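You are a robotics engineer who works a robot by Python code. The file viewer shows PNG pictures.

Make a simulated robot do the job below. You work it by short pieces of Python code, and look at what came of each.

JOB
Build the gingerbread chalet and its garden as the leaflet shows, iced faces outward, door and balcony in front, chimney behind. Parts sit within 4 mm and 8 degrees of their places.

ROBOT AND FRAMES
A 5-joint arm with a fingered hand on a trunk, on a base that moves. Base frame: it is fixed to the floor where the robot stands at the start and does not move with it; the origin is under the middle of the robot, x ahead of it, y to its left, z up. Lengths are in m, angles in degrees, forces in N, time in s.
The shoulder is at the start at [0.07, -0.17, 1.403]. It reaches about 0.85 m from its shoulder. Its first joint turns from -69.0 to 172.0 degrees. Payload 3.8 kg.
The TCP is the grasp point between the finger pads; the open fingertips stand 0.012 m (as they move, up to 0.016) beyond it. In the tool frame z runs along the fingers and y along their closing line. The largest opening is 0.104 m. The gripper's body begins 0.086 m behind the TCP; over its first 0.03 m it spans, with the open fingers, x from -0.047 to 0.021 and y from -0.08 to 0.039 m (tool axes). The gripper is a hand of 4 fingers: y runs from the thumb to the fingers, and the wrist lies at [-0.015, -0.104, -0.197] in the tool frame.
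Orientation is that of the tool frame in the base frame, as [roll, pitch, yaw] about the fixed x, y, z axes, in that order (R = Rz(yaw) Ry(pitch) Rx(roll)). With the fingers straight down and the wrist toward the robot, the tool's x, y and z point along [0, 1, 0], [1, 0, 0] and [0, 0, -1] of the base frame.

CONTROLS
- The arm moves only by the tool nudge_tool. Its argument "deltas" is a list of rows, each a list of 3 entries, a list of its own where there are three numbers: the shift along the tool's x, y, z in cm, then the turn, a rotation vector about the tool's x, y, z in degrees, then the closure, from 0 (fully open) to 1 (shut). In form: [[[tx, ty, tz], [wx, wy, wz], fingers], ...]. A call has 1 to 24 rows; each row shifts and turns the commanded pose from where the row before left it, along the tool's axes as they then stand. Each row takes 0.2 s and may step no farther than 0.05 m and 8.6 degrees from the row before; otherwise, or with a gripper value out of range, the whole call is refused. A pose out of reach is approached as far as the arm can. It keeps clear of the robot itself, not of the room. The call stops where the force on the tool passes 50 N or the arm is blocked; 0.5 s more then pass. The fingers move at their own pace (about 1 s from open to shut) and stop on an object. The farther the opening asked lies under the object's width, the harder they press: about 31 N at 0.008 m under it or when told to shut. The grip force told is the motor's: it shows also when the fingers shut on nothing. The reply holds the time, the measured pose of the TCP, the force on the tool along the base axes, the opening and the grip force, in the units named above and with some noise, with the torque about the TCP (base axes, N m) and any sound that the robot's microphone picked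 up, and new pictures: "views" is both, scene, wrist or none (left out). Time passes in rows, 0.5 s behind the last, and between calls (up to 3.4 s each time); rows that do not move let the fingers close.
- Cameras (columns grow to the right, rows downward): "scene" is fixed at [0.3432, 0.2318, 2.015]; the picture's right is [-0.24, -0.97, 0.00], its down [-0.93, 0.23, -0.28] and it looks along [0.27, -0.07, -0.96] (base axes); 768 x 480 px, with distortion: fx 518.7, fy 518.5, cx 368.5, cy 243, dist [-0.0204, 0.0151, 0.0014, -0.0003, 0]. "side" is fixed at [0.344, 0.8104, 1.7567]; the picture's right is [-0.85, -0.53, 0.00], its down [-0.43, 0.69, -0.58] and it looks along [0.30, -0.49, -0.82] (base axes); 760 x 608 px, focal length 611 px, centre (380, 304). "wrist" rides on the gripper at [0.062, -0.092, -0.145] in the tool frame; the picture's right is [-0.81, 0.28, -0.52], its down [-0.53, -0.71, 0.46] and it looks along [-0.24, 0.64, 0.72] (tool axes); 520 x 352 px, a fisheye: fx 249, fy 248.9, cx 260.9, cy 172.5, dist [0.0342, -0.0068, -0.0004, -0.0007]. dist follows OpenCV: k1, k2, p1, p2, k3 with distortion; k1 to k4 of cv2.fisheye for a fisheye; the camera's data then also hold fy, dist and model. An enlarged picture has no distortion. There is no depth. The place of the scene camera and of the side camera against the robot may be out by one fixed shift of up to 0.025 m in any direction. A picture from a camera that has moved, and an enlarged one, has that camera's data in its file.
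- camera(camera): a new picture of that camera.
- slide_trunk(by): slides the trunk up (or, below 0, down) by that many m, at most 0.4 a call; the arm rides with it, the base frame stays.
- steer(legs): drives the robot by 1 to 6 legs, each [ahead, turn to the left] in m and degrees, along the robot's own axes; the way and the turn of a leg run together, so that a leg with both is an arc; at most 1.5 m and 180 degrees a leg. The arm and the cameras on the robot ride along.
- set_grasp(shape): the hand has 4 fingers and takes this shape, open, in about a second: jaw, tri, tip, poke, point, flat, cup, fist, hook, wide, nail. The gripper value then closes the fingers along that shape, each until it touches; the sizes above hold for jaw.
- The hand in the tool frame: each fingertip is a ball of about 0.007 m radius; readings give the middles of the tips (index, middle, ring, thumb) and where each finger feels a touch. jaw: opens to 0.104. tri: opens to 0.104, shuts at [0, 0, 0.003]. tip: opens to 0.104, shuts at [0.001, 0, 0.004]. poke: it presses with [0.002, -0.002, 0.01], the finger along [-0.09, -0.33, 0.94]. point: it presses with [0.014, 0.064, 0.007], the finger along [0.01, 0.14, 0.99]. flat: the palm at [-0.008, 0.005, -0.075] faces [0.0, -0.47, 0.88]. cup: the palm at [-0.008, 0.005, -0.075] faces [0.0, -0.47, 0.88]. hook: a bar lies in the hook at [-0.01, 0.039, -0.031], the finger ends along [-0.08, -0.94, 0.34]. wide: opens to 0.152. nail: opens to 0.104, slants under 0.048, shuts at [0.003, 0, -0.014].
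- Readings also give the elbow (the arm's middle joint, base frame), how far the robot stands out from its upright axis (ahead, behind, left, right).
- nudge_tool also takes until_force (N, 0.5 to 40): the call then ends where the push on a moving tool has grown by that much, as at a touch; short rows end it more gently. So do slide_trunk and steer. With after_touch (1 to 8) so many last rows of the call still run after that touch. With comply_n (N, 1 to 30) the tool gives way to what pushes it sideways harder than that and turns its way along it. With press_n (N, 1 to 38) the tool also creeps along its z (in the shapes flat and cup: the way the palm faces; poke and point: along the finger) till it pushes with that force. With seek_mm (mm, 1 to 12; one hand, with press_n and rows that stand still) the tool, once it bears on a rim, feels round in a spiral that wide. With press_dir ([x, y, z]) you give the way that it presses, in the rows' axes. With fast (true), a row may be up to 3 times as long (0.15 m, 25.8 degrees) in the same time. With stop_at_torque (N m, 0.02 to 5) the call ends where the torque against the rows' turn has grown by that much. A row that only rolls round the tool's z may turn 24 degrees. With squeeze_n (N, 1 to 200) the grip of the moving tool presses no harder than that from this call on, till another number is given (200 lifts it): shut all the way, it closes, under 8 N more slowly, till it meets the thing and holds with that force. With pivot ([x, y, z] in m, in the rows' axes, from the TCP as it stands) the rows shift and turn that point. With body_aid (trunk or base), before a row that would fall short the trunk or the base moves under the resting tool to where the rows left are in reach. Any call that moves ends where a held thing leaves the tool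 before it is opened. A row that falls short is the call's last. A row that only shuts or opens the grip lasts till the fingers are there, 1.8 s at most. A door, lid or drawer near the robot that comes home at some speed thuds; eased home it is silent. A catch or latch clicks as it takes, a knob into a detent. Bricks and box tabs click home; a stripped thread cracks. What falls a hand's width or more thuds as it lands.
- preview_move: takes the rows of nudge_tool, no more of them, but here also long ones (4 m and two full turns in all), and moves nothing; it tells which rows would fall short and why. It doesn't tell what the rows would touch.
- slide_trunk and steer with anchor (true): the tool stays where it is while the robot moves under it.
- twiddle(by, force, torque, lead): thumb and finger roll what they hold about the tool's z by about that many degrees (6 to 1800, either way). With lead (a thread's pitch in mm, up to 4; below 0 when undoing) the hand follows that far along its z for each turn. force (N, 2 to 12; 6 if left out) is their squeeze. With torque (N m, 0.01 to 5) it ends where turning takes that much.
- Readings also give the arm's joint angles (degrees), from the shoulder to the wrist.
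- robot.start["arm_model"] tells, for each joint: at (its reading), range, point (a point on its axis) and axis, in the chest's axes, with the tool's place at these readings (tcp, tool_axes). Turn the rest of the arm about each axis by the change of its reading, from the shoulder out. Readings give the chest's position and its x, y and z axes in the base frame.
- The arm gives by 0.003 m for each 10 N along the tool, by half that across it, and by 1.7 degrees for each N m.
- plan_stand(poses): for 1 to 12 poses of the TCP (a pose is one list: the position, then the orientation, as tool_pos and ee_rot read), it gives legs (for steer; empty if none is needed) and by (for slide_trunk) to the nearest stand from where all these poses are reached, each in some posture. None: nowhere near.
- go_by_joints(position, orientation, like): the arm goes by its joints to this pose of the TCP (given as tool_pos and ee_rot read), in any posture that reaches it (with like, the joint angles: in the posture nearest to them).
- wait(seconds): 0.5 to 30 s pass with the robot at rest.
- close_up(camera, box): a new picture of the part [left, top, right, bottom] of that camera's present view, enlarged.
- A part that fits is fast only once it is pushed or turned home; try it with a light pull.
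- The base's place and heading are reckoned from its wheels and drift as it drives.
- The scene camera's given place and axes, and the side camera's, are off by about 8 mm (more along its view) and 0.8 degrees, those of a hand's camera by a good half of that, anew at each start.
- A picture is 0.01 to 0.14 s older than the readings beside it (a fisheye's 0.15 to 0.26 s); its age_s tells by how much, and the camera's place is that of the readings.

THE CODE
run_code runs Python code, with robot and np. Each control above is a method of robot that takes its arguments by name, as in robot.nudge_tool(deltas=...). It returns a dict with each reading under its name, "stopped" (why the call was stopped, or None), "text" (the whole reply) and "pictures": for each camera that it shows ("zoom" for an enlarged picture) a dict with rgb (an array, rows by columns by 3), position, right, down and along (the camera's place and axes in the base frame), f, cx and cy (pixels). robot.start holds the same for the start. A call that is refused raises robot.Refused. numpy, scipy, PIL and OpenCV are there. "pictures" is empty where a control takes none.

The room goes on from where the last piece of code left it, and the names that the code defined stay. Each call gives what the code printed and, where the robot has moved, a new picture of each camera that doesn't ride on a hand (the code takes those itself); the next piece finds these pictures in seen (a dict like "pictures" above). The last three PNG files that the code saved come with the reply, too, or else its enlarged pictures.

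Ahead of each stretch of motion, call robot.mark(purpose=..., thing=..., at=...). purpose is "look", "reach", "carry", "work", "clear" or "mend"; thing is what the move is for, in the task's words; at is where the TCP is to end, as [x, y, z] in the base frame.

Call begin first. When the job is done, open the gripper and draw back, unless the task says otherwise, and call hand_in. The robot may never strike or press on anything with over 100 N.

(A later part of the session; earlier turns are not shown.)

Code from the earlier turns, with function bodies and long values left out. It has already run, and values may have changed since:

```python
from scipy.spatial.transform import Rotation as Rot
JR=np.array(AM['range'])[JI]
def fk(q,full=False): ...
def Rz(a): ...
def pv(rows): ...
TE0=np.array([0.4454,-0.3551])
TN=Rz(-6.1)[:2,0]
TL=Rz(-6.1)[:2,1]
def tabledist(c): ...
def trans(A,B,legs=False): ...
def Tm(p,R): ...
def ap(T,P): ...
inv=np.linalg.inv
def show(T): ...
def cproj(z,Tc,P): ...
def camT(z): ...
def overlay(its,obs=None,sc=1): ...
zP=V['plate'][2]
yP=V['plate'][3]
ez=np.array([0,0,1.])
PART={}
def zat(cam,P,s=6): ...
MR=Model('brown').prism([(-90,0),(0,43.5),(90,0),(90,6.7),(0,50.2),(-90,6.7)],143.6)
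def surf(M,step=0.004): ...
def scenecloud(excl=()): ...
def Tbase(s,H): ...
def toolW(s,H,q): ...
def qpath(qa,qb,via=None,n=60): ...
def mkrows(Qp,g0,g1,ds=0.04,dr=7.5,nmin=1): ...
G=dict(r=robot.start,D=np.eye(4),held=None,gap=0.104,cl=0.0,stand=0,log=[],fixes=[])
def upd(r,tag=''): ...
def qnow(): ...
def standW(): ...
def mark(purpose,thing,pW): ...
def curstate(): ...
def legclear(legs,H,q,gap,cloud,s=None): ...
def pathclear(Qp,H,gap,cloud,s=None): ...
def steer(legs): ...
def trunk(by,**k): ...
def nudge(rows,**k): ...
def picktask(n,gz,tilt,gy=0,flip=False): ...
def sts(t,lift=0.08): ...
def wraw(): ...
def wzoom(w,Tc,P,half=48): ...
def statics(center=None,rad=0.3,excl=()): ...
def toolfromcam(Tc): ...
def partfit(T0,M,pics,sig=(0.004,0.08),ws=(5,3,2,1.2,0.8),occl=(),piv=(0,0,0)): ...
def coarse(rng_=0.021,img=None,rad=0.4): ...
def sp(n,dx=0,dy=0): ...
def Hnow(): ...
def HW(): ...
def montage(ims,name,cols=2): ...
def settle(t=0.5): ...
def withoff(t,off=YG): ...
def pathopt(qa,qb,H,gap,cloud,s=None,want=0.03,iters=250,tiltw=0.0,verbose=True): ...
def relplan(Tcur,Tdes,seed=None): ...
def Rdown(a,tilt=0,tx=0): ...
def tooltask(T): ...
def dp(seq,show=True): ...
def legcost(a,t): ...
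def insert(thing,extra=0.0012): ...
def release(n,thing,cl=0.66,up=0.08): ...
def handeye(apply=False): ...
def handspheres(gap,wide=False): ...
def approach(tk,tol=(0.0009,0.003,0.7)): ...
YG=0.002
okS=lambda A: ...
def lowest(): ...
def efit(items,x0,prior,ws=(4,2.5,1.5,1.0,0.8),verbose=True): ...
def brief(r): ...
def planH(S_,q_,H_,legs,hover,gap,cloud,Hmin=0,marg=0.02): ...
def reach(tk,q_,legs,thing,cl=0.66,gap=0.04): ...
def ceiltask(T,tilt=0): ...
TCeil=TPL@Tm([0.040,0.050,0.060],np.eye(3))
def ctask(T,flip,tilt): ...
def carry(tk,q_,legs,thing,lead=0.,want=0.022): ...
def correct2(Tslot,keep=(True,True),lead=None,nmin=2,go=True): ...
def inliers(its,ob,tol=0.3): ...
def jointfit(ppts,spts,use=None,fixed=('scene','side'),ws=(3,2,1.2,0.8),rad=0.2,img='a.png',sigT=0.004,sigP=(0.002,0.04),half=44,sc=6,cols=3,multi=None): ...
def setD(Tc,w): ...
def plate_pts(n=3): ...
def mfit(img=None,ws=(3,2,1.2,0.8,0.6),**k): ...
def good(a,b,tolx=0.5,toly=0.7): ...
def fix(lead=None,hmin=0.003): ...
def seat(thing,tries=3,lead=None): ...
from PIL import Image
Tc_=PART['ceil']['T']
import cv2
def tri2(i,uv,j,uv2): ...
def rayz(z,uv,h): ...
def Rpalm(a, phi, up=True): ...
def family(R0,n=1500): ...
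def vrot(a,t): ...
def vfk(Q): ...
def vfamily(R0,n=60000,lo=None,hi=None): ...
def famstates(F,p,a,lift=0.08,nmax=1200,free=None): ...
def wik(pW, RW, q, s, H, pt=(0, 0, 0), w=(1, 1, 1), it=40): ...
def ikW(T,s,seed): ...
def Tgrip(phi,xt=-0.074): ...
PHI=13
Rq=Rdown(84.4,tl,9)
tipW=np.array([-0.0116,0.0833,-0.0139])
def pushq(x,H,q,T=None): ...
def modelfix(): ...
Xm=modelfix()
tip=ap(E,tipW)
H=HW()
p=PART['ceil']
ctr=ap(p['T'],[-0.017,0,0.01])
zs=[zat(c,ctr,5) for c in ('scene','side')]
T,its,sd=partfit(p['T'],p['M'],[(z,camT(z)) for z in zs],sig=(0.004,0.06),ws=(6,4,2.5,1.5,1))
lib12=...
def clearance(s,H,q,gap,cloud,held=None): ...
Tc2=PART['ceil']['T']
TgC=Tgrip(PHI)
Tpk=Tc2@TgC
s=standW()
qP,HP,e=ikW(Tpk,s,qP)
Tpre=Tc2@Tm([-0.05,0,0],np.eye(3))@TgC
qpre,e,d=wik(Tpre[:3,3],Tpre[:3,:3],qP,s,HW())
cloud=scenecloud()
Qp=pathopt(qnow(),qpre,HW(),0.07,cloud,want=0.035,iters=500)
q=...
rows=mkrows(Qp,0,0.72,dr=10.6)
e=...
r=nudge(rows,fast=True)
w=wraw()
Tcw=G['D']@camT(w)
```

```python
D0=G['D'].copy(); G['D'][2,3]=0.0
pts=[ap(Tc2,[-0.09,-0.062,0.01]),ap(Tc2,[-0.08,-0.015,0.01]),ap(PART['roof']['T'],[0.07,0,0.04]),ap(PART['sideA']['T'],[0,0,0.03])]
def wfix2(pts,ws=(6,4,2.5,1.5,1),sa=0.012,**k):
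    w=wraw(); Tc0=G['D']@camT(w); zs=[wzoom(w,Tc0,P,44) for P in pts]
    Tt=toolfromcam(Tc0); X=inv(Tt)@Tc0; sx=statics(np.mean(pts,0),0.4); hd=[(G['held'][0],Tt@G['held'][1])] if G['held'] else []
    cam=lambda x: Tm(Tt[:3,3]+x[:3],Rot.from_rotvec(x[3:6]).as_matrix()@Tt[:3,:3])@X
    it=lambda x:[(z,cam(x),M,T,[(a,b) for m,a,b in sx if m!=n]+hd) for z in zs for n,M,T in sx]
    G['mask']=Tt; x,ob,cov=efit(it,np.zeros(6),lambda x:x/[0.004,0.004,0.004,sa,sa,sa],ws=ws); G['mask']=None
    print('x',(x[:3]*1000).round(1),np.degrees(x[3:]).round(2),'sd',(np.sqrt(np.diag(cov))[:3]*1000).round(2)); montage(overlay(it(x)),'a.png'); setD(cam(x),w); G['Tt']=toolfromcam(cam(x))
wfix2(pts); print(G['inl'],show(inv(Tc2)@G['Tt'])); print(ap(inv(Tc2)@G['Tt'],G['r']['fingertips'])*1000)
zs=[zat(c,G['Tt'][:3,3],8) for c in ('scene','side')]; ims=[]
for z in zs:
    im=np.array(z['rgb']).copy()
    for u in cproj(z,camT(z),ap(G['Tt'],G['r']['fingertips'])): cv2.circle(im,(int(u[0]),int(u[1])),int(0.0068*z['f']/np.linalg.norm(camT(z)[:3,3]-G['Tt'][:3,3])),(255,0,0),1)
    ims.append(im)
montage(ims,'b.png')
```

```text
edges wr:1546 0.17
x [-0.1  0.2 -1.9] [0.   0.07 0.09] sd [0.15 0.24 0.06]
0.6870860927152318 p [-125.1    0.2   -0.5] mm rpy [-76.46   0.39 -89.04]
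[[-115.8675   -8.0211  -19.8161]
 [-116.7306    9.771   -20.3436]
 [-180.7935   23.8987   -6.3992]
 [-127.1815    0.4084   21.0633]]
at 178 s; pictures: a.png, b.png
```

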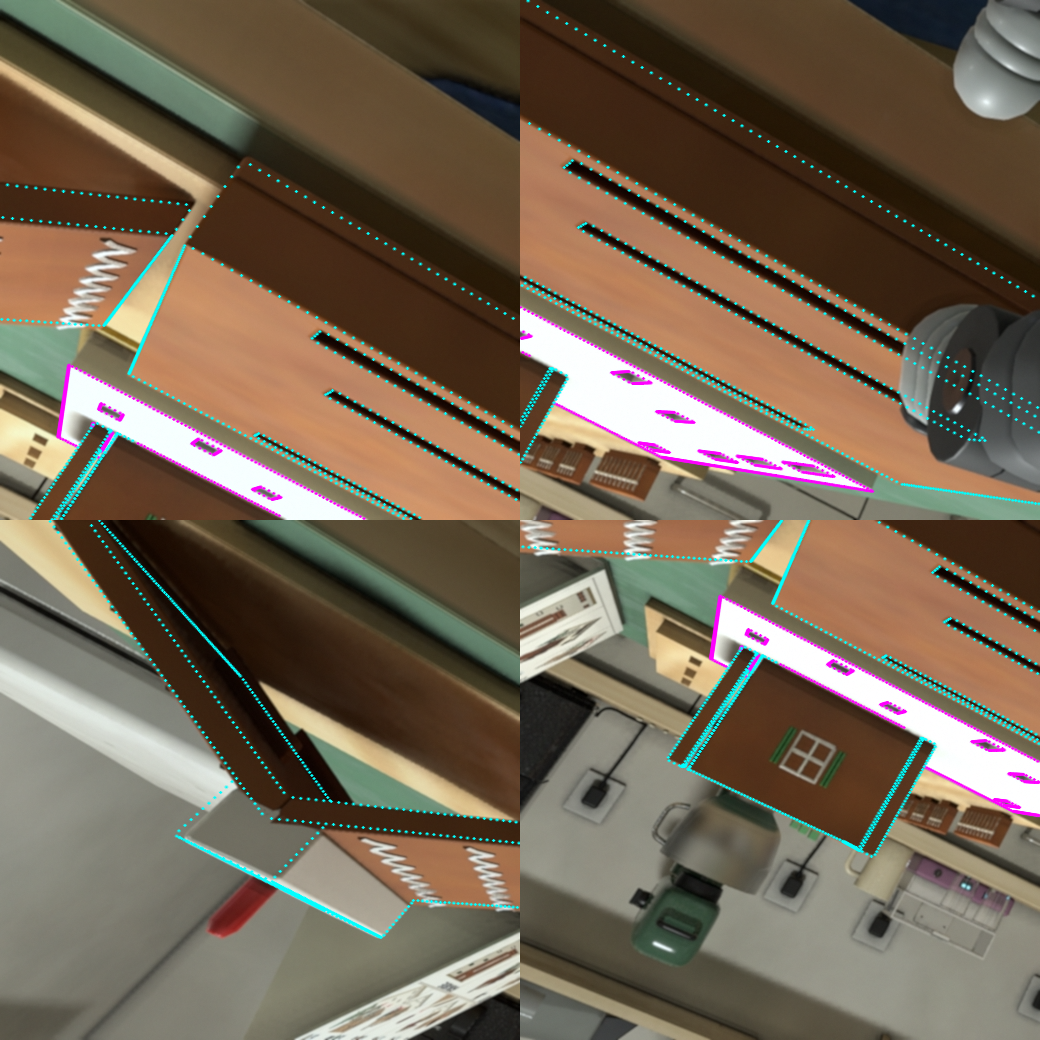

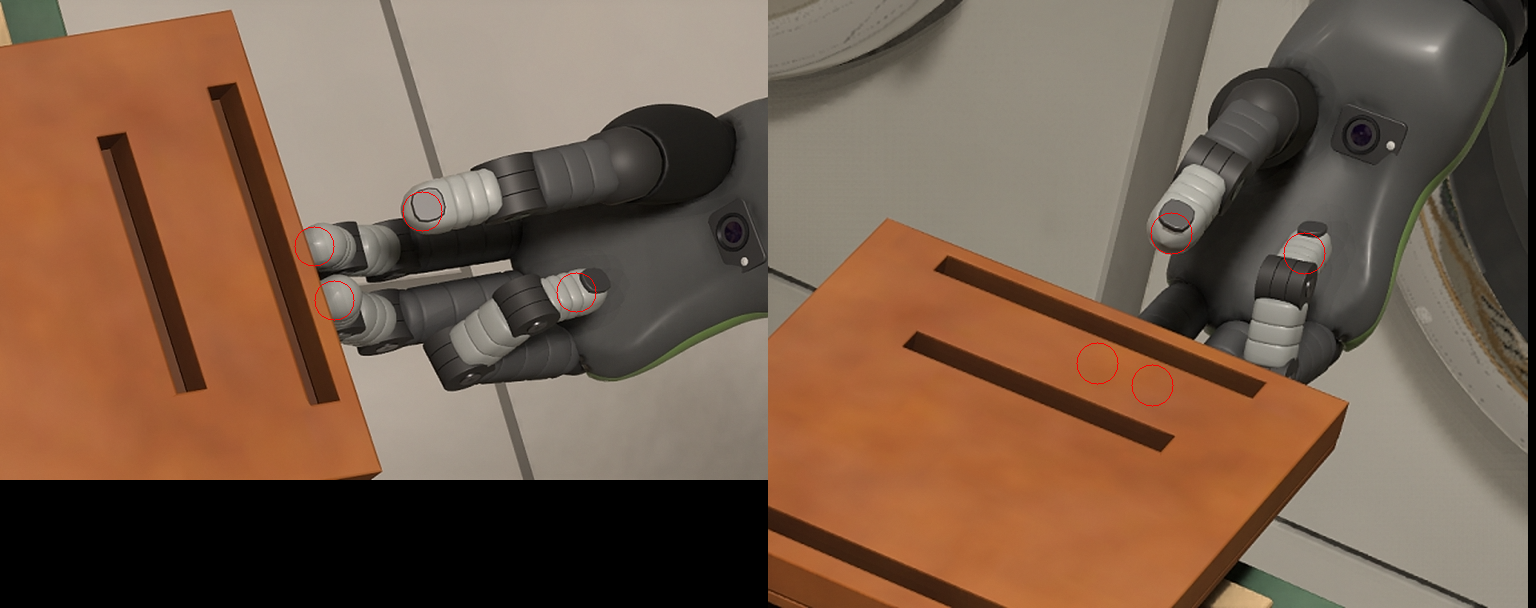

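```python
w=wraw(); Tcw=G['D']@camT(w); TR=PART['roof']['T']
ZU=[wzoom(w,Tcw,ap(TR,P),h) for P,h in [([0.03,0,0.025],55),([0.0,0,0.035],30)]]; TcU=Tcw.copy()
for z,nm in zip(ZU,'ab'):
    im=np.asarray(z['rgb'],float); Image.fromarray((255*np.clip(im/140,0,1)**0.55).astype(np.uint8)).resize((1040,1040),Image.LANCZOS).save(nm+'.png')
print(show(inv(TR)@Tcw)); print([np.round(F*1000,1).tolist() for F in MR.F][:2])
```

```text
p [331.1 -87.7  64.7] mm rpy [120.08  22.38 -57.53]
[[[-71.8, -90.0, 0.0], [-71.8, 0.0, 43.5], [-71.8, 90.0, 0.0], [-71.8, 90.0, 6.7], [-71.8, 0.0, 50.2], [-71.8, -90.0, 6.7]], [[71.8, -90.0, 0.0], [71.8, 0.0, 43.5], [71.8, 90.0, 0.0], [71.8, 90.0, 6.7], [71.8, 0.0, 50.2], [71.8, -90.0, 6.7]]]
at 178 s; pictures: a.png, b.png
```

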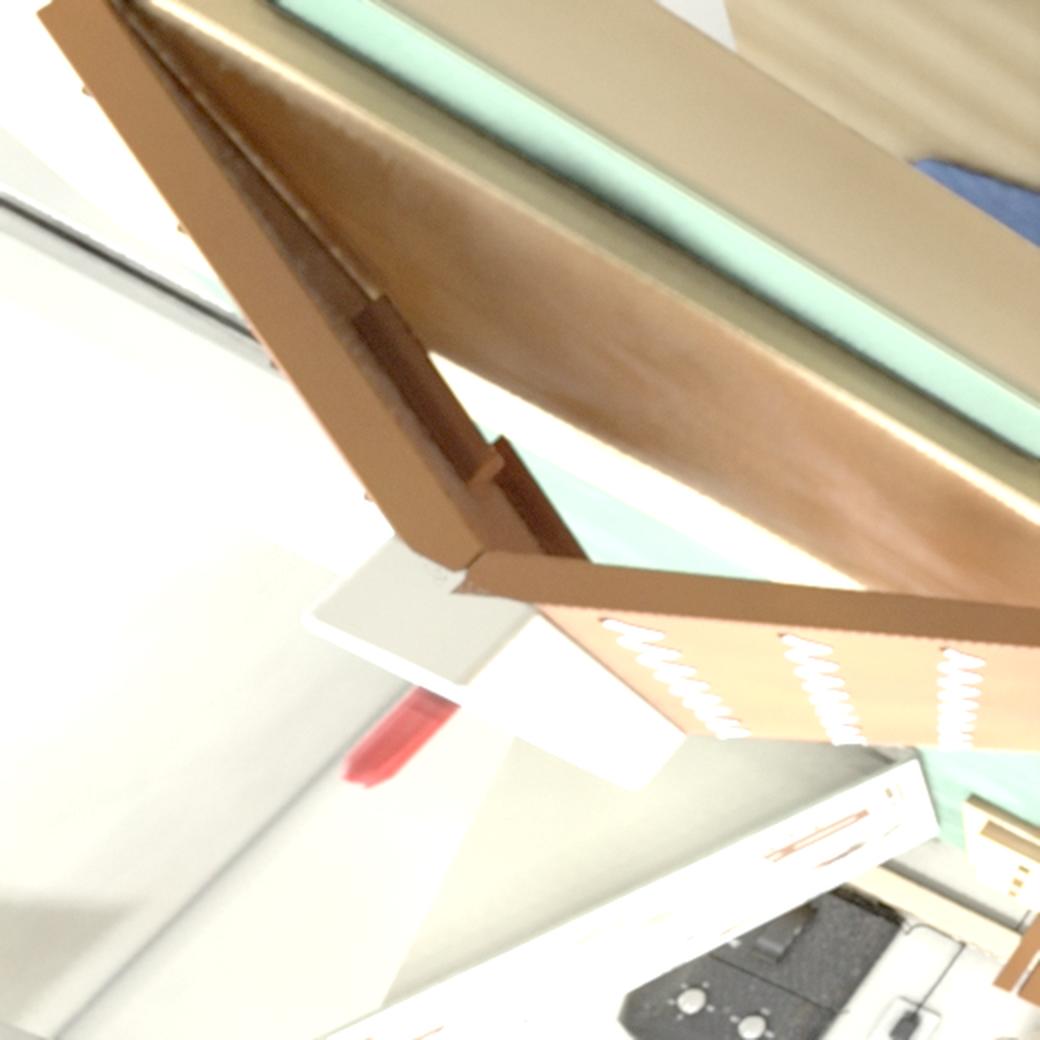

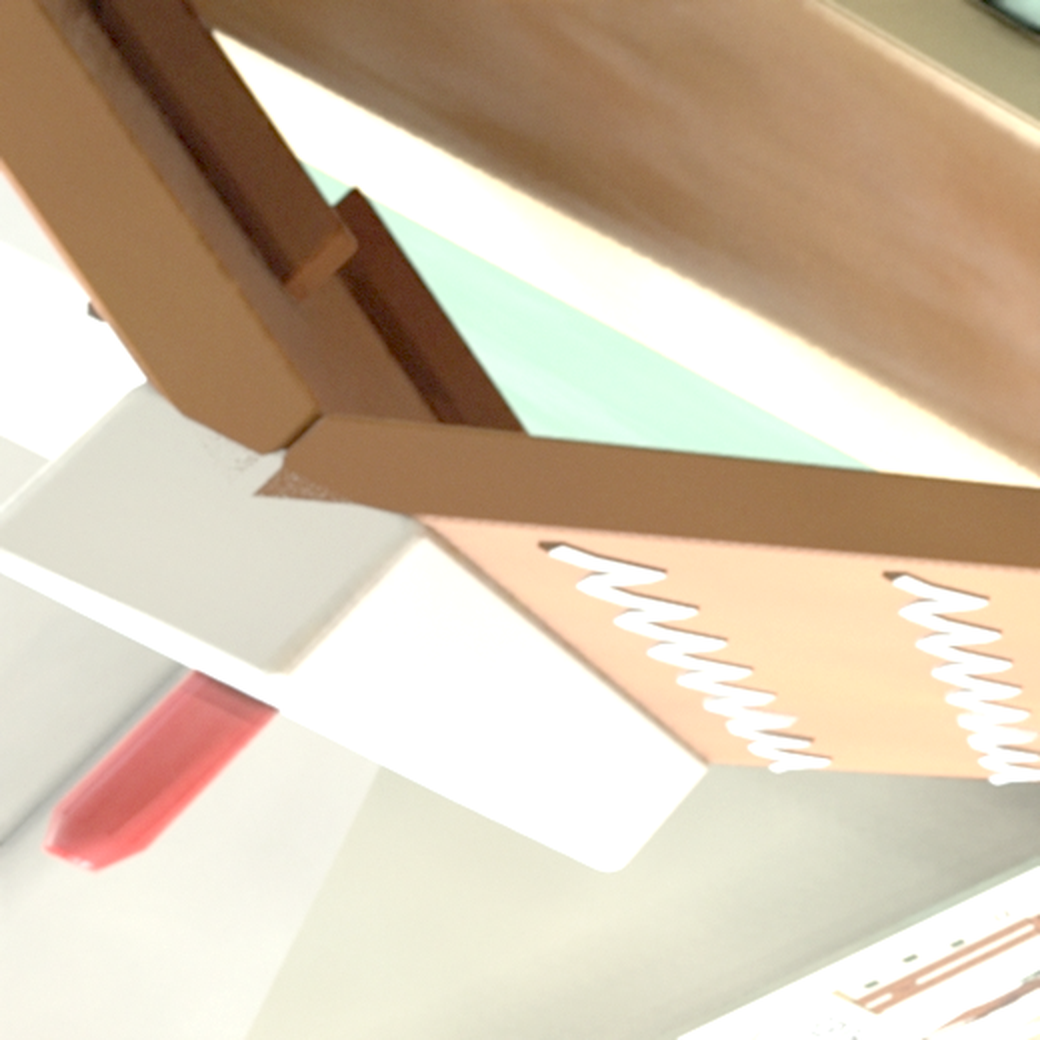

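```python
def onroof(z,uv,sc,off=0):
    Tc=inv(TR)@TcU; d=Tc[:3,:3]@np.array([(uv[0]/sc-z['cx'])/z['f'],(uv[1]/sc-z['cy'])/z['f'],1]); p=Tc[:3,3]; n=np.array([0,0.4833,1]); t=(0.0435-off-n@p)/(n@d); return (p+d*t)*1000
sc_=1040/ZU[1]['rgb'].shape[0]
print([onroof(ZU[1],u,sc_).round(1) for u in [(318,415),(282,285),(297,302),(100,0),(345,275),(440,420)]],[onroof(ZU[0],u,sc_).round(1) for u in [(352,318),(125,25)]])
q1,dz=relplan(G['Tt'],Tpk); print(q1,dz)
trunk(dz); G['Tt'][2,3]+=dz
Qp=qpath(qnow(),q1,n=12); X=G['Tt']@inv(Tm(*fk(qnow())))
for q in Qp[::3]: print((ap(inv(Tc2)@X@Tm(*fk(q)),G['r']['fingertips'])*1000).round(1).tolist())
r=nudge(mkrows(Qp,0,0.72,ds=0.015),until_force=4); settle()
wfix2(pts,ws=(3,2,1.2,0.8)); print(G['inl'],show(inv(Tc2)@G['Tt'])); print(ap(inv(Tc2)@G['Tt'],G['r']['fingertips'])*1000, G['r'].get('touch'))
```

```text
[array([68.7,  0. , 43.5]), array([20.2, 26.1, 30.9]), array([17.4, 25.2, 31.3]), array([-3.9, 64.4, 12.4]), array([-72.6,  56.1,  16.4]), array([-58.1,  33. ,  27.5])] [array([ 6.8, 63.5, 12.8]), array([ 38.3, 101.7,  -5.7])]
[ -36.4032   64.6758   53.2882   60.1098 -127.2979] 0.009351751052506518
 t 178.4  F [-0.6, 0.2, -0.1] gap 0.0302 grip 0.1 q [ -37.3   63.5   44.1   70.7 -128.7] H 1.259  
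[[-115.9, -8.0, -10.5], [-116.7, 9.8, -11.0], [-180.8, 23.9, 3.0], [-127.2, 0.4, 30.4]]
[[-102.0, -8.9, -11.6], [-102.8, 8.9, -12.1], [-166.8, 23.3, 1.9], [-113.2, -0.3, 29.3]]
[[-88.2, -9.3, -12.2], [-88.9, 8.5, -12.8], [-152.8, 23.2, 1.3], [-99.3, -0.6, 28.7]]
[[-74.5, -9.3, -12.5], [-75.1, 8.5, -13.1], [-138.9, 23.5, 1.1], [-85.4, -0.5, 28.4]]
 t 181.4  F [1.3, -0.6, 0.4] gap 0.0302 grip 0.0 q [ -36.5   64.7   53.2   60.1 -127.4] H 1.259  
 t 181.9  F [0.02, 0.2, 0.17] gap 0.0302 grip 0.1 q [ -36.5   64.7   53.2   60.1 -127.4] H 1.259  
  edges wr:897 0.16
x [-0.9 -0.6  1.1] [0.11 0.12 0.07] sd [0.06 0.2  0.07]
0.6870860927152318 p [-76.1  -0.2   6.1] mm rpy [-77.14  -0.02 -89.97]
[[ -67.2286   -8.7062  -13.1722]
 [ -67.8075    9.0933  -13.8212]
 [-131.4601   24.3702    0.775 ]
 [ -77.9142    0.2022   27.7747]] None
at 182 s; pictures: scene, side, a.png
```

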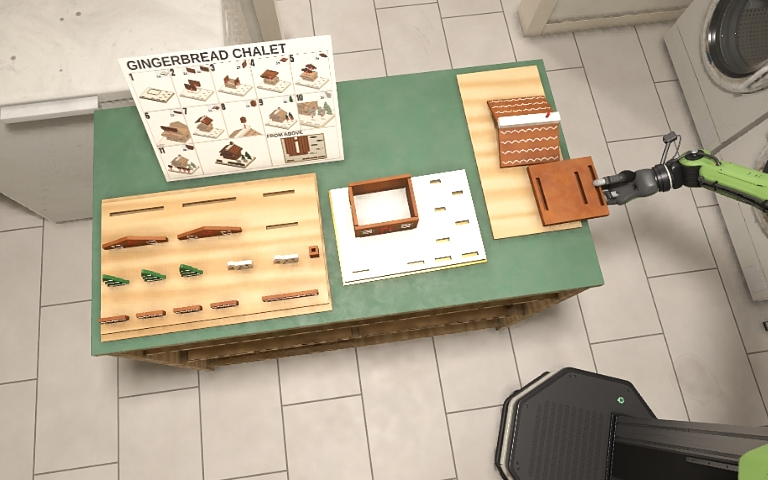

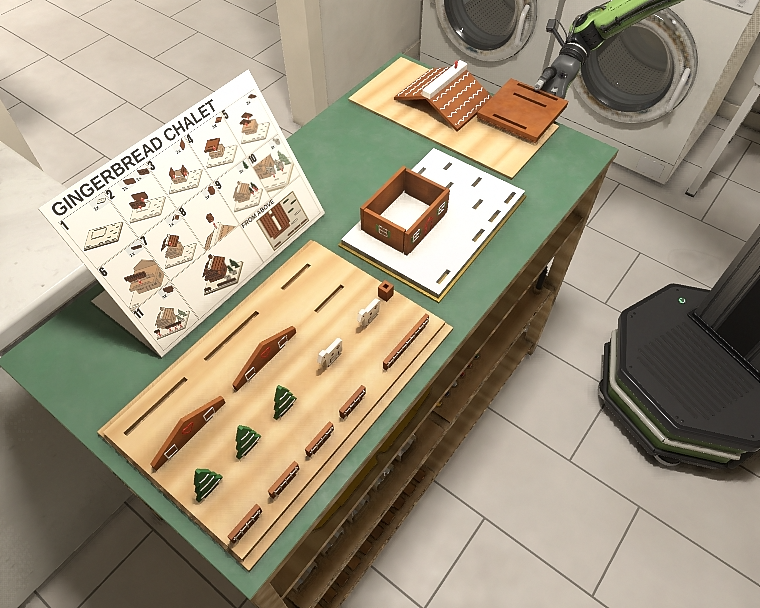

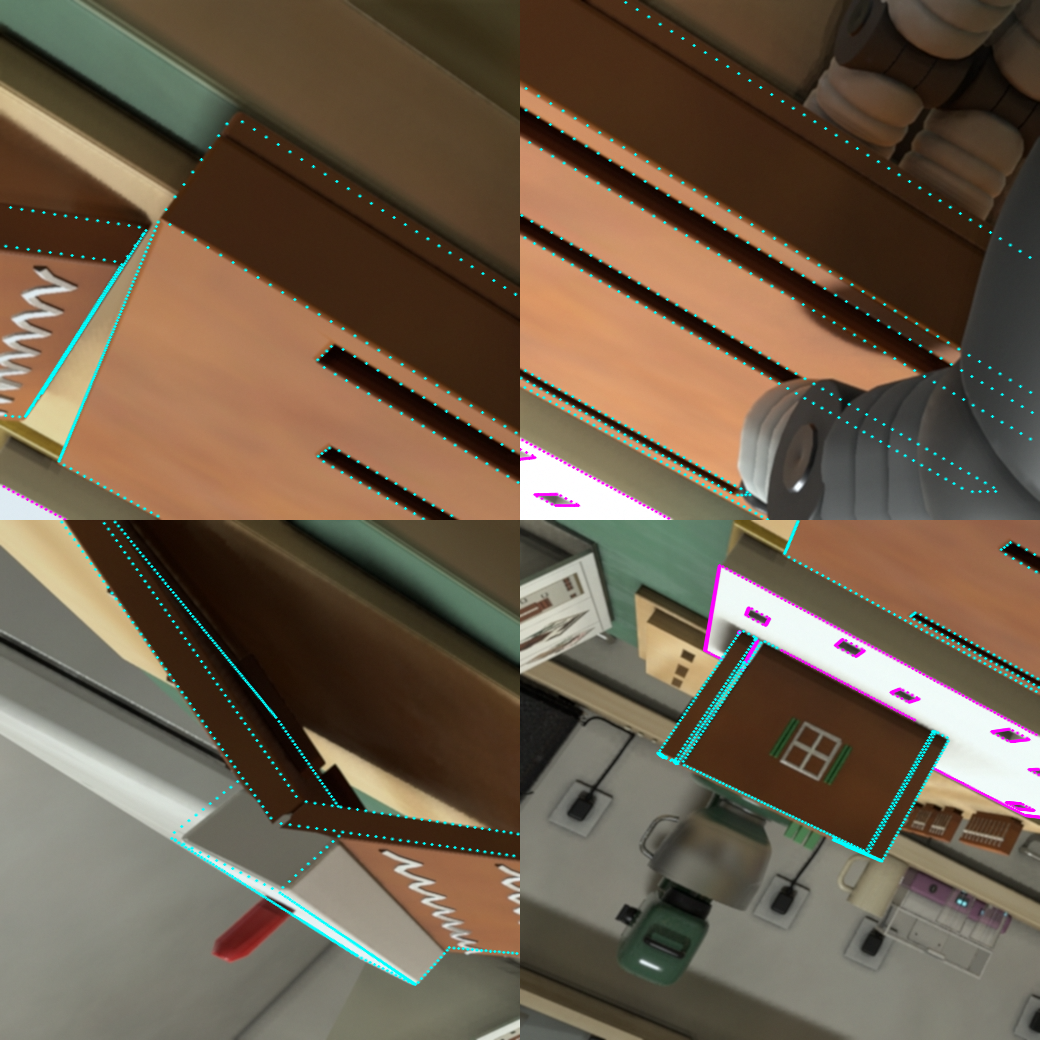

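```python
q1,dz=relplan(G['Tt'],Tm(Tc2[:3,0]*0.0014,np.eye(3))@G['Tt']); print(q1,dz)
rows=mkrows(qpath(qnow(),q1,n=4),0,0.72)+[[[0,0,0],[0,0,0],1.0]]
r=nudge(rows,squeeze_n=28); print(r['fingertips'],r.get('touch'),r['moment'])
G['Tt']=Tm(Tc2[:3,0]*0.0014-dz*ez,np.eye(3))@G['Tt']
G['held']=(PART['ceil']['M'],inv(G['Tt'])@Tc2); G['Tg0']=G['held'][1].copy(); PART['ceil']['where']='hand'
mark('carry','ceiling',G['Tt'][:3,3]+0.012*ez); r=trunk(0.012); print(r['fingertips'],r.get('touch'),r['moment'])
T0_=Tm(0.012*ez,np.eye(3))@Tc2; ctr=ap(T0_,[-0.017,0,0.01]); zs=[zat(c,ctr,5) for c in ('scene','side')]
T,its,sd=partfit(T0_,PART['ceil']['M'],[(z,camT(z)) for z in zs],sig=(0.003,0.08),ws=(6,4,2.5,1.5,1),piv=(-0.07,0,0.007)); print(show(inv(T0_)@T),sd); montage(overlay(its),'a.png')
```

```text
[ -36.4732   64.7562   53.4344   59.8541 -127.3389] -0.00023137307277965036
 t 184.6  F [-0.6, -0.5, 0.4] gap 0.0101 grip 27.8 q [ -36.6   65.    53.6   59.5 -127.3] H 1.259 [11.5, 9.9, None, -6.1] 
[[0.0079, 0.0146, 0.0043], [-0.0092, 0.0157, 0.0027], [-0.025, -0.0055, -0.0646], [0.0003, -0.01, 0.0031]] [[0.0091, 0.0115, 0.0056], [-0.0096, 0.0099, 0.0047], None, [-0.0001, -0.0061, 0.0018]] [-0.18, -0.07, 0.0]
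 t 185.5  F [0.2, 0.9, -2.3] gap 0.01 grip 27.5 q [ -36.7   65.    53.6   59.6 -127.2] H 1.271 [11.0, 9.9, None, -5.9] 
[[0.0079, 0.0146, 0.0043], [-0.0097, 0.0135, 0.0027], [-0.0247, -0.0048, -0.0649], [0.0003, -0.01, 0.0031]] [[0.0078, 0.011, 0.0045], [-0.0089, 0.0099, 0.0044], None, [-0.0003, -0.0059, 0.0015]] [-0.17, 0.01, 0.0]
  edges scH:934 0.08 siH:922 0.13
p [ 0.2  2.1 -1.2] mm rpy [ 1.18 -0.57  1.77] [0.0001 0.0001 0.0001 0.0009 0.0005 0.0006]
at 186 s; pictures: scene, side, a.png
```

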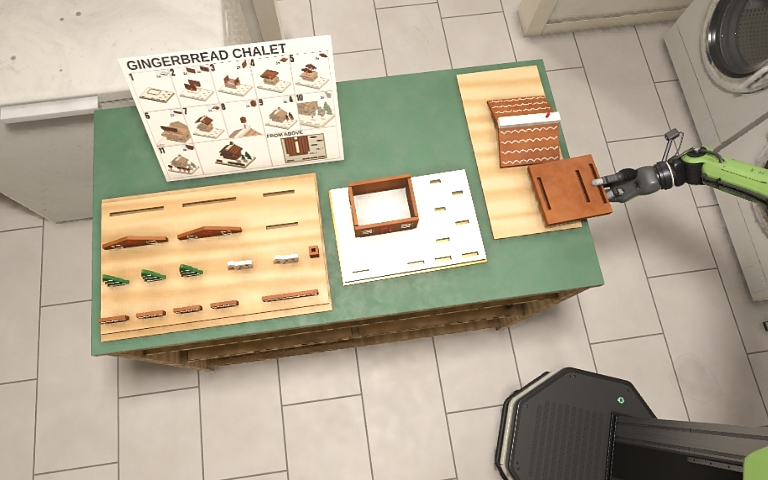

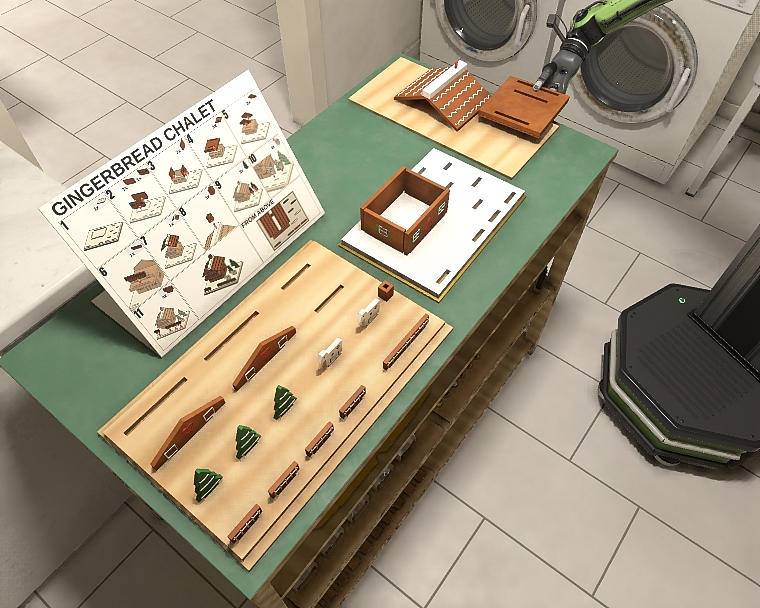

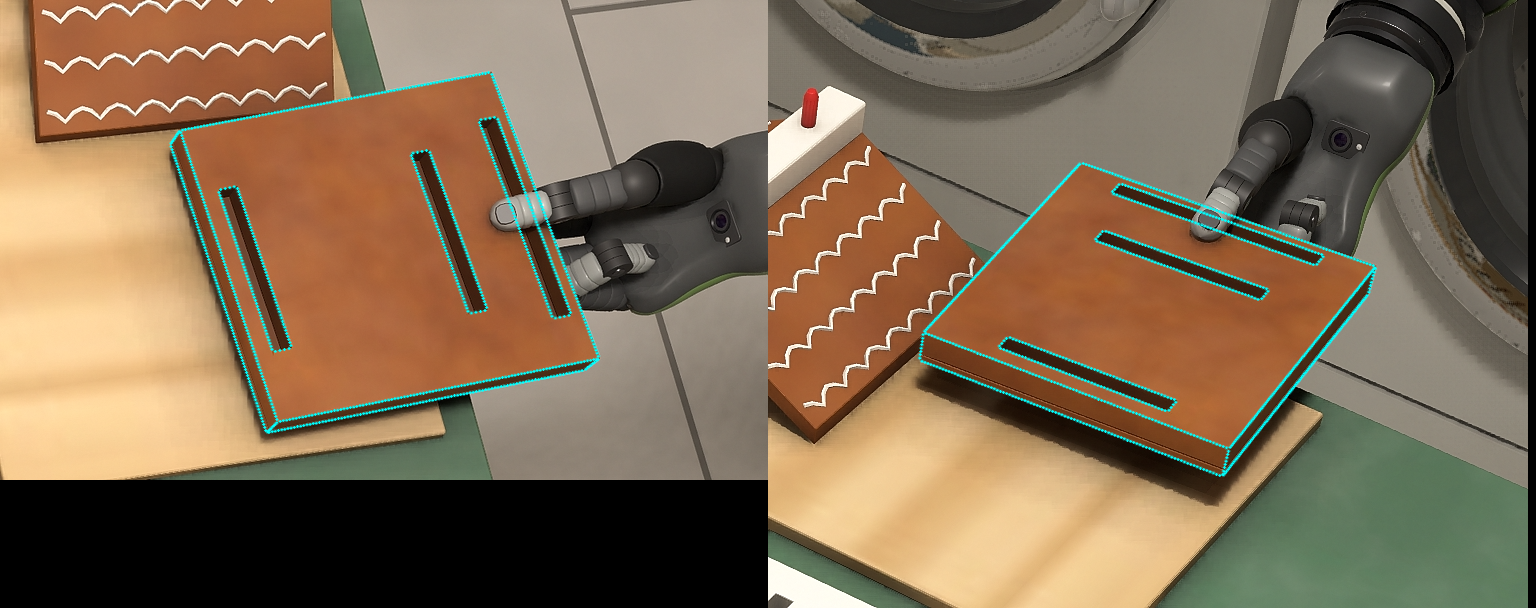

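```python
G['Tt'][2,3]+=0.012; G['Tt'][2,3]-=0.001
G['held']=(PART['ceil']['M'],inv(G['Tt'])@T); G['Tg0']=G['held'][1].copy(); print(show(inv(G['held'][1])))
Tslot=TCeil; Tpl=Tslot@inv(G['held'][1]); tk=tooltask(Tpl); print(tk)
FP2=vfamily(Rz(-yP)@Tpl[:3,:3],200000); B=famstates(FP2,Tpl[:3,3],yP,lift=0.075,nmax=2000)
tot,idx=dp([curstate(),B,sts(withoff(picktask('g2',0.036,0),YG))]); i=idx[1]; S_,q_,H_=B['S'][i],B['q'][i],B['H'][i]; legs=trans(standW()[None],S_[None],True)
def levelpath(qa,qb,u0,n=61,via=0):
    # joint path on which the tool's direction u0 stays upright
    Q=qpath(qa,qb,n=n)+np.sin(np.linspace(0,np.pi,n))[:,None]*via
    for k in range(400):
        p,R,pts,ax=vfk(Q); v=R@u0; J=np.cross(ax,v[:,None]).transpose(0,2,1)
        d=np.einsum('nji,nj->ni',J,np.linalg.solve(J@J.transpose(0,2,1)+1e-2*np.eye(3),(ez-v)[...,None])[...,0]); Q[1:-1]+=np.degrees(np.clip(d,-0.1,0.1))[1:-1]*0.5
        Q[1:-1]=0.5*Q[1:-1]+0.25*(Q[2:]+Q[:-2]); Q=np.clip(Q,JR[:,0]+3,JR[:,1]-3)
    return Q,np.degrees(np.arccos(np.clip((vfk(Q)[1]@u0)[:,2],-1,1)))
Qp,tl=levelpath(qnow(),q_,G['held'][1][:3,2]); cloud=scenecloud()
for q,t in list(zip(Qp,tl))[::6]: print(q.round(0),round(t,1),toolW(standW(),1.47,q)[:3,3].round(3),clearance(standW(),1.47,q,0.012,cloud,G['held']))
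for H in (1.45,1.47,1.487): print(H,legclear(legs,H,q_,0.012,cloud))
```

```text
p [-74.8   0.2   7.3] mm rpy [-77.67  -1.22 -91.74]
{'p': array([0.6541, 0.0911, 0.9372]), 'a': -11.784730632380457, 'tilt': array([[ 0.0969,  0.2145,  0.9719],
       [-0.9951,  0.    ,  0.0992],
       [ 0.0213, -0.9767,  0.2134]])}
total 21.4
   [  0.001  -0.227 117.209] q [-33.  50.  61. -73. -47.] H 1.41 C 0.7 G 0.22 d 0.46 a -4 [[0.2094, 53.51]]
   [ 0.116  0.796 48.   ] q [-58.  76.  69.  -9. 122.] H 1.40 C 2.0 G 0.92 d 0.45 a -6 [[1.091, -67.19]]
[ -37.   65.   54.   60. -127.] 1.0 [ 0.667 -0.402  1.087] (np.float64(0.17241462934140978), 'part-roof')
[ -30.   67.   55.   47. -120.] 0.0 [ 0.727 -0.367  1.108] (np.float64(0.1591686354508155), 'part-roof')
[ -25.   69.   56.   34. -113.] 0.0 [ 0.788 -0.353  1.134] (np.float64(0.158228812987145), 'hand-roof')
[ -21.   71.   57.   21. -105.] 0.0 [ 0.849 -0.365  1.163] (np.float64(0.17250275084530914), 'hand-roof')
[-19.  73.  56.   6. -96.] 0.0 [ 0.901 -0.41   1.187] (np.float64(0.1964253451657605), 'counter')
[-20.  74.  54. -10. -88.] 0.0 [ 0.929 -0.482  1.194] (np.float64(0.1716496104459999), 'counter')
[-22.  73.  53. -24. -78.] 0.0 [ 0.922 -0.566  1.177] (np.float64(0.19064730218590742), 'counter')
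[-26.  70.  54. -38. -70.] 0.0 [ 0.88  -0.647  1.139] (np.float64(0.21814365328380725), 'counter')
[-29.  64.  55. -51. -61.] 0.0 [ 0.813 -0.711  1.09 ] (np.float64(0.28470662099167343), 'counter')
[-31.  57.  58. -62. -54.] 0.0 [ 0.729 -0.754  1.042] (np.float64(0.28081220030363596), 'arm-table')
[-33.  50.  61. -73. -47.] 0.0 [ 0.636 -0.777  0.998] (np.float64(0.25269873484995375), 'arm-table')
1.45 (np.float64(-0.006), 'hand-wfront', 0.422)
1.47 (np.float64(0.013), 'hand-wfront', 0.422)
1.487 (np.float64(0.03), 'hand-wfront', 0.422)
at 186 s; pictures: none, as the robot has not moved
```

```python
mark('carry','ceiling',Tpl[:3,3])
trunk(1.486-Hnow())
rows=mkrows(Qp,1,1.0,dr=8.0); print(len(rows)); pv(rows[:24])
r=nudge(rows); print(r['fingertips'],r.get('touch')); assert not r['stopped']
print(legclear(legs,HW(),qnow(),0.012,cloud))
steer(legs); print(G['r']['fingertips'],G['r'].get('touch'))
w=wraw(); Tcw=G['D']@camT(w); Tt=toolfromcam(Tcw); montage(overlay([(w,Tcw,M,T,[]) for n,M,T in statics(Tt[:3,3],0.4)]+[(w,Tcw,G['held'][0],Tt@G['held'][1],[])],sc=2),'a.png')
```

```text
t 188.3  F [0.5, 0.4, -2.7] gap 0.01 grip 28.2 q [ -36.6   64.9   53.7   59.5 -127.4] H 1.485 [10.7, 11.1, None, -7.2] 
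24
... -> every row is in reach
fingertips at the last pose, as now bent (base frame): [[0.616, -0.791, 0.997], [0.633, -0.78, 0.997], [0.613, -0.711, 1.0], [0.622, -0.78, 1.021]]
 t 194.1  F [-0.1, 0.7, -3.8] gap 0.0097 grip 28.0 q [-32.9  50.3  61.3 -72.7 -46.5] H 1.485 [10.1, 10.2, None, -5.8] 
[[0.008, 0.0138, 0.0036], [-0.007, 0.014, 0.0037], [-0.0248, -0.0039, -0.0649], [-0.0001, -0.0118, 0.0031]] [[0.0077, 0.0101, 0.0051], [-0.0081, 0.0102, 0.0051], None, [0.0003, -0.0058, 0.0017]]
(np.float64(0.028), 'hand-wfront', 0.422)
 t 196.9  F [-0.3, 1.0, -3.5] gap 0.0098 grip 27.8 q [-32.8  50.2  61.2 -72.7 -46.6] H 1.484 [10.4, 10.7, None, -5.9] 
 stand [  0.0015  -0.2285 115.763 ]
[[0.0071, 0.0139, 0.0031], [-0.007, 0.014, 0.0037], [-0.0248, -0.0039, -0.0649], [-0.0001, -0.0118, 0.0031]] [[0.0072, 0.0104, 0.0049], [-0.0078, 0.0107, 0.005], None, [-0.0002, -0.0059, 0.0016]]
at 197 s; pictures: scene, side, a.png
```

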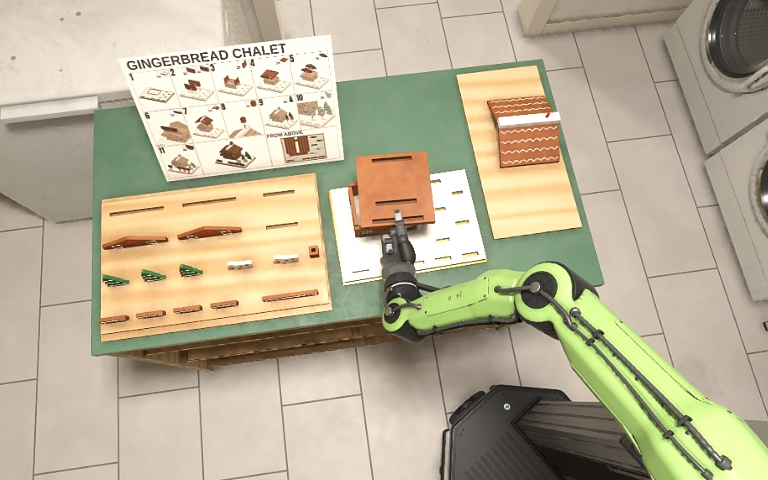

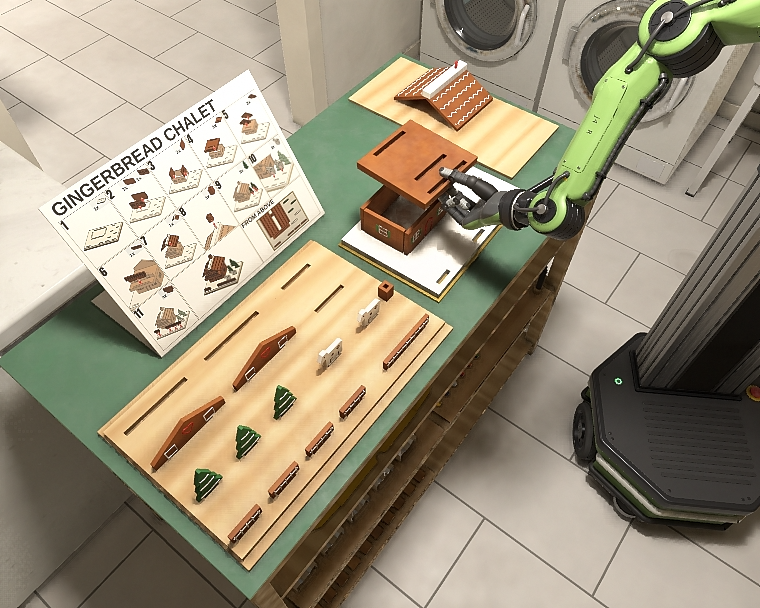

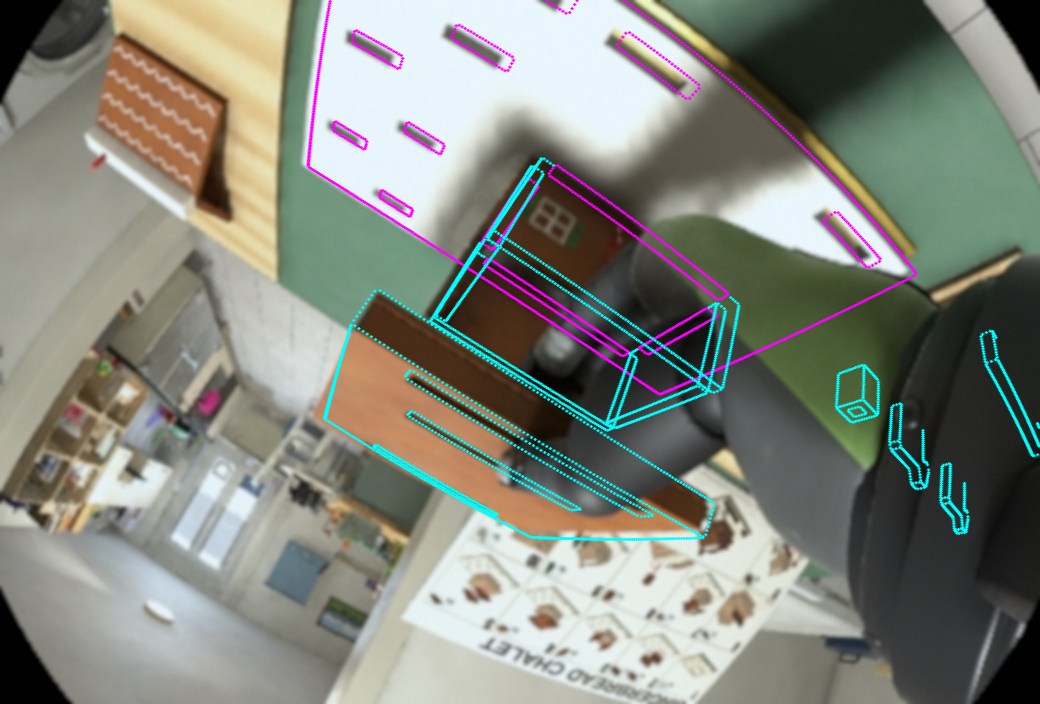

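```python
coarse()
WP=[np.array([-0.088,-0.06,0.01]),np.array([-0.08,-0.015,0.01])]; SP=[sp('s_cow1'),sp('s_tree3'),sp('s_f2')]
jointfit(WP,SP,use=('plate',),ws=(5,3,2,1.2,0.8),img='a.png',sc=5,rad=0.3,multi=False); print(G['inl'])
E=inv(Tslot)@G['Tp']; print(show(E)); print(show(inv(G['held'][1])))
```

```text
coarse -2.0 5.0 0.3 score 20.2 next 14.5 n 417
  edges wrH:216 0.15 scH:776 0.18 siH:891 0.11 wr:479 0.10
  inl 0.71 dtool [-0.2 -0.2 -0.2] dgrip [ 2.5 -6.4  0.4] [-2.2 -0.8 -3.7] sd [0.04 0.05 0.07] [0.04 0.03 0.03]
  in tool p [ 4.1 23.4 74.2] mm rpy [  8.62 -78.3   80.25]
0.7130649137222679
p [  8.2 -20.3  71.4] mm rpy [-1.99 -0.6  -5.04]
p [-77.5   1.3   8.1] mm rpy [-78.43   0.93 -88.03]
at 197 s; pictures: a.png
```

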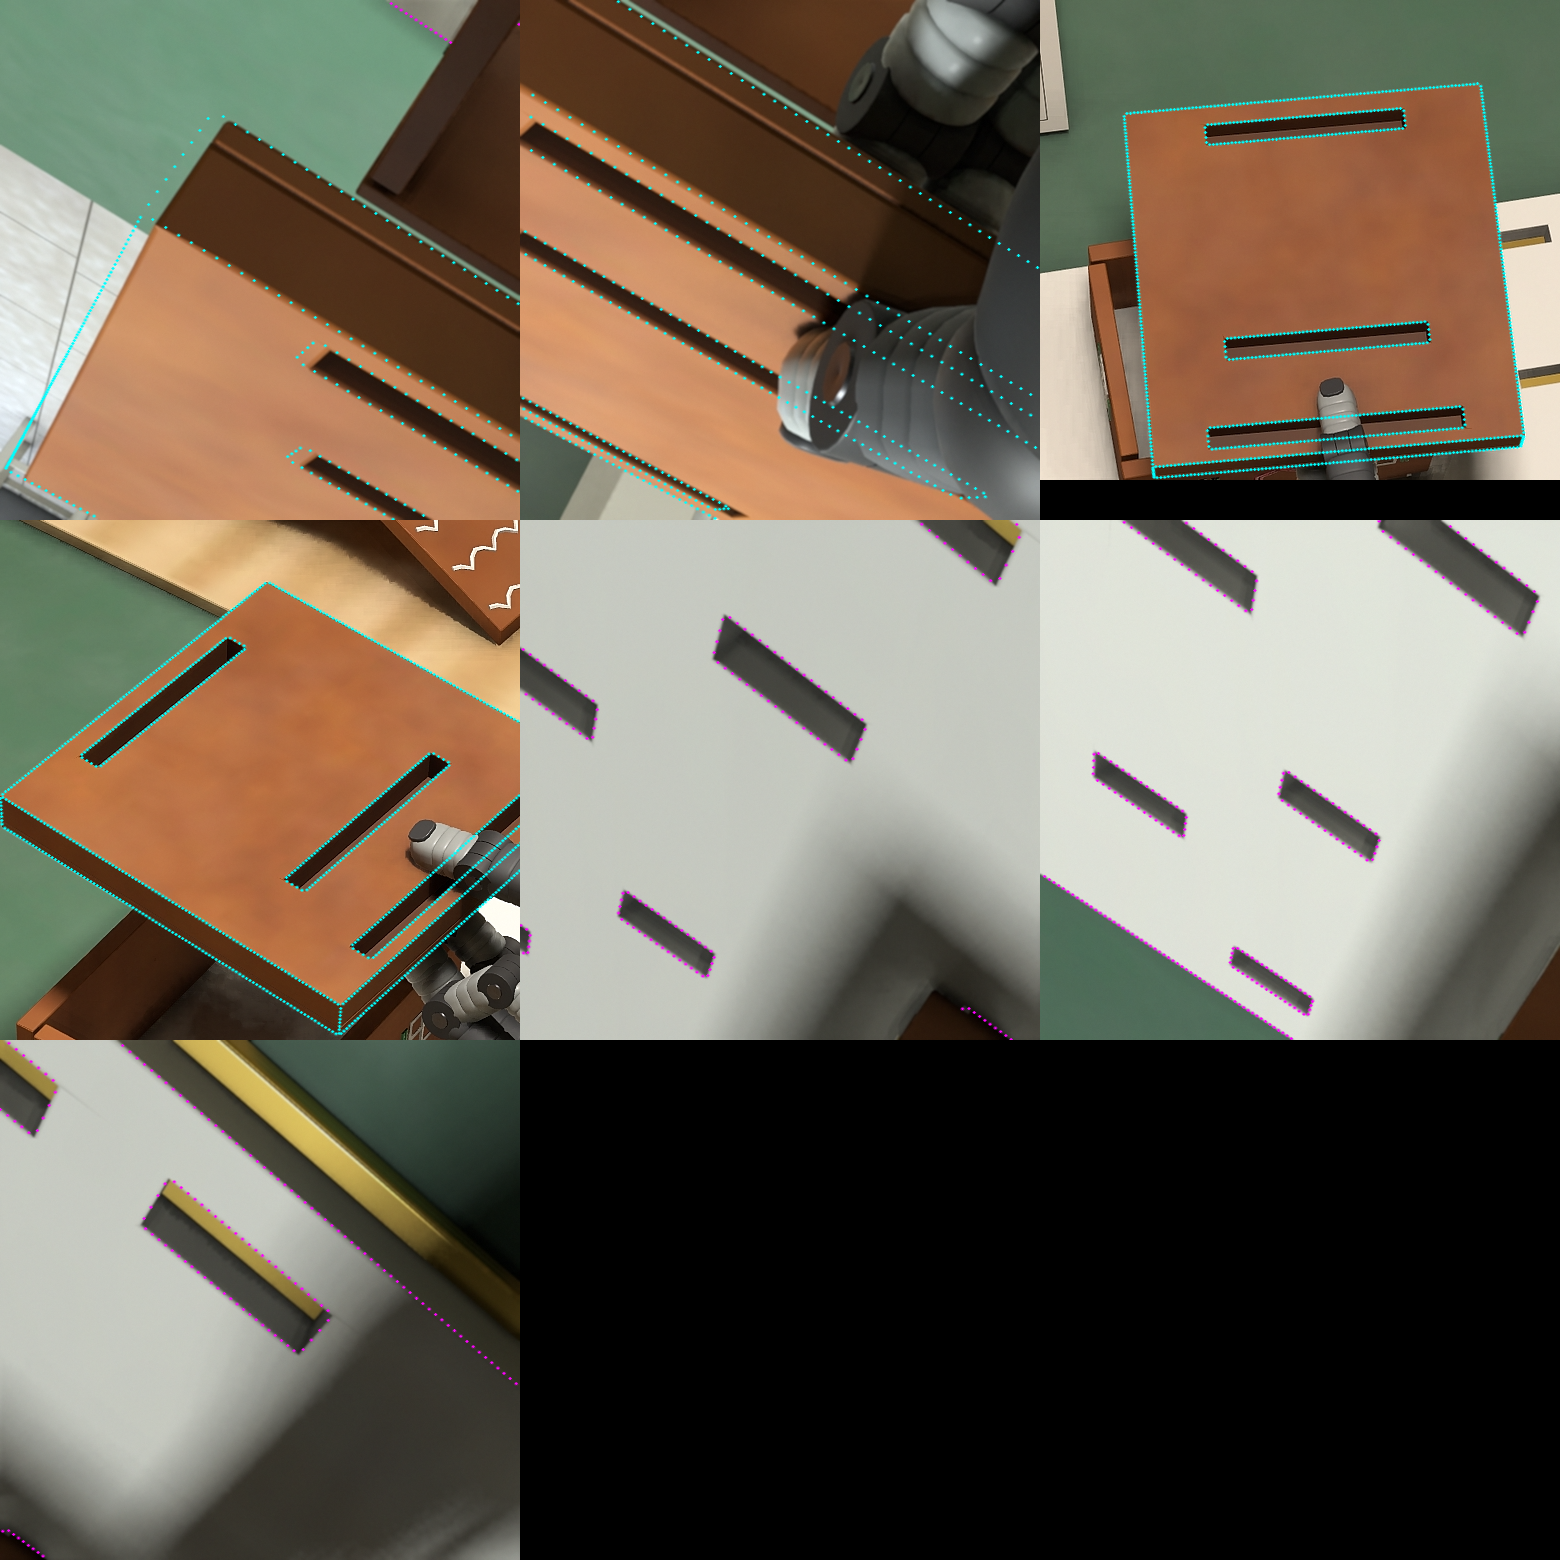

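```python
q1,dz=relplan(G['Tt'],Tslot@inv(G['held'][1])); print(q1,dz,qnow())
Qp=qpath(qnow(),q1,n=12); cloud=scenecloud(); print(pathclear(Qp,HW(),0.012,cloud))
Xm=modelfix(); print(show(Xm)); hs=handspheres(0.012); P=ap(inv(G['held'][1]),hs[:,:3]); print('lowest hand',((P[:,2]-hs[:,3]).min()+0.060)*1000,'front',((P[:,0]+hs[:,3])[P[:,2]<0].max())*1000)
nudge(mkrows(Qp,1,1.0,ds=0.02,dr=4)); trunk(dz+0.015,until_force=3); settle()
jointfit(WP,SP,use=('plate',),ws=(4,3,2,1.2,0.8),img='a.png',sc=5,rad=0.3,multi=False); print(G['inl'])
E=inv(Tslot)@G['Tp']; print(show(E)); print(show(inv(G['held'][1])))
```

```text
[-38.8443  53.1003  69.3458 -72.9059 -42.61  ] -0.08411937081726051 [-32.8  50.2  61.2 -72.7 -46.6]
(np.float64(0.041), 'hand-wfront')
p [-1.5  0.4 -0.7] mm rpy [0.08 0.11 0.09]
lowest hand 13.89166005728517 front -67.17896370271879
 t 198.2  F [-0.7, 0.5, -2.4] gap 0.0098 grip 27.9 q [-38.7  52.9  69.2 -72.7 -42.6] H 1.484 [9.9, 9.0, None, -5.9] 
 t 203.0  F [0.3, -1.7, -2.6] gap 0.0097 grip 28.3 q [-38.3  52.7  68.7 -72.4 -42.9] H 1.415 [8.6, 11.2, None, -6.2] 
 t 203.5  F [0.05, -0.12, -2.85] gap 0.0097 grip 28.2 q [-38.3  52.7  68.7 -72.3 -42.9] H 1.415 [9.2, 10.8, None, -6.4] 
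  edges wrH:314 0.17 scH:792 0.17 siH:904 0.12 wr:541 0.08
  inl 0.73 dtool [ 1.7 -3.2 -0.1] dgrip [-1.9  0.5 -0.6] [-4.4  1.2 -0.4] sd [0.04 0.05 0.08] [0.04 0.03 0.03]
  in tool p [ 3.5 23.6 72.2] mm rpy [  5.62 -77.1   78.83]
0.7278628495339547
p [-0.7 -1.7 11.7] mm rpy [-4.24  1.49 -0.6 ]
p [-75.7  -0.4   7.2] mm rpy [-77.1    5.26 -87.51]
at 204 s; pictures: scene, side, a.png
```

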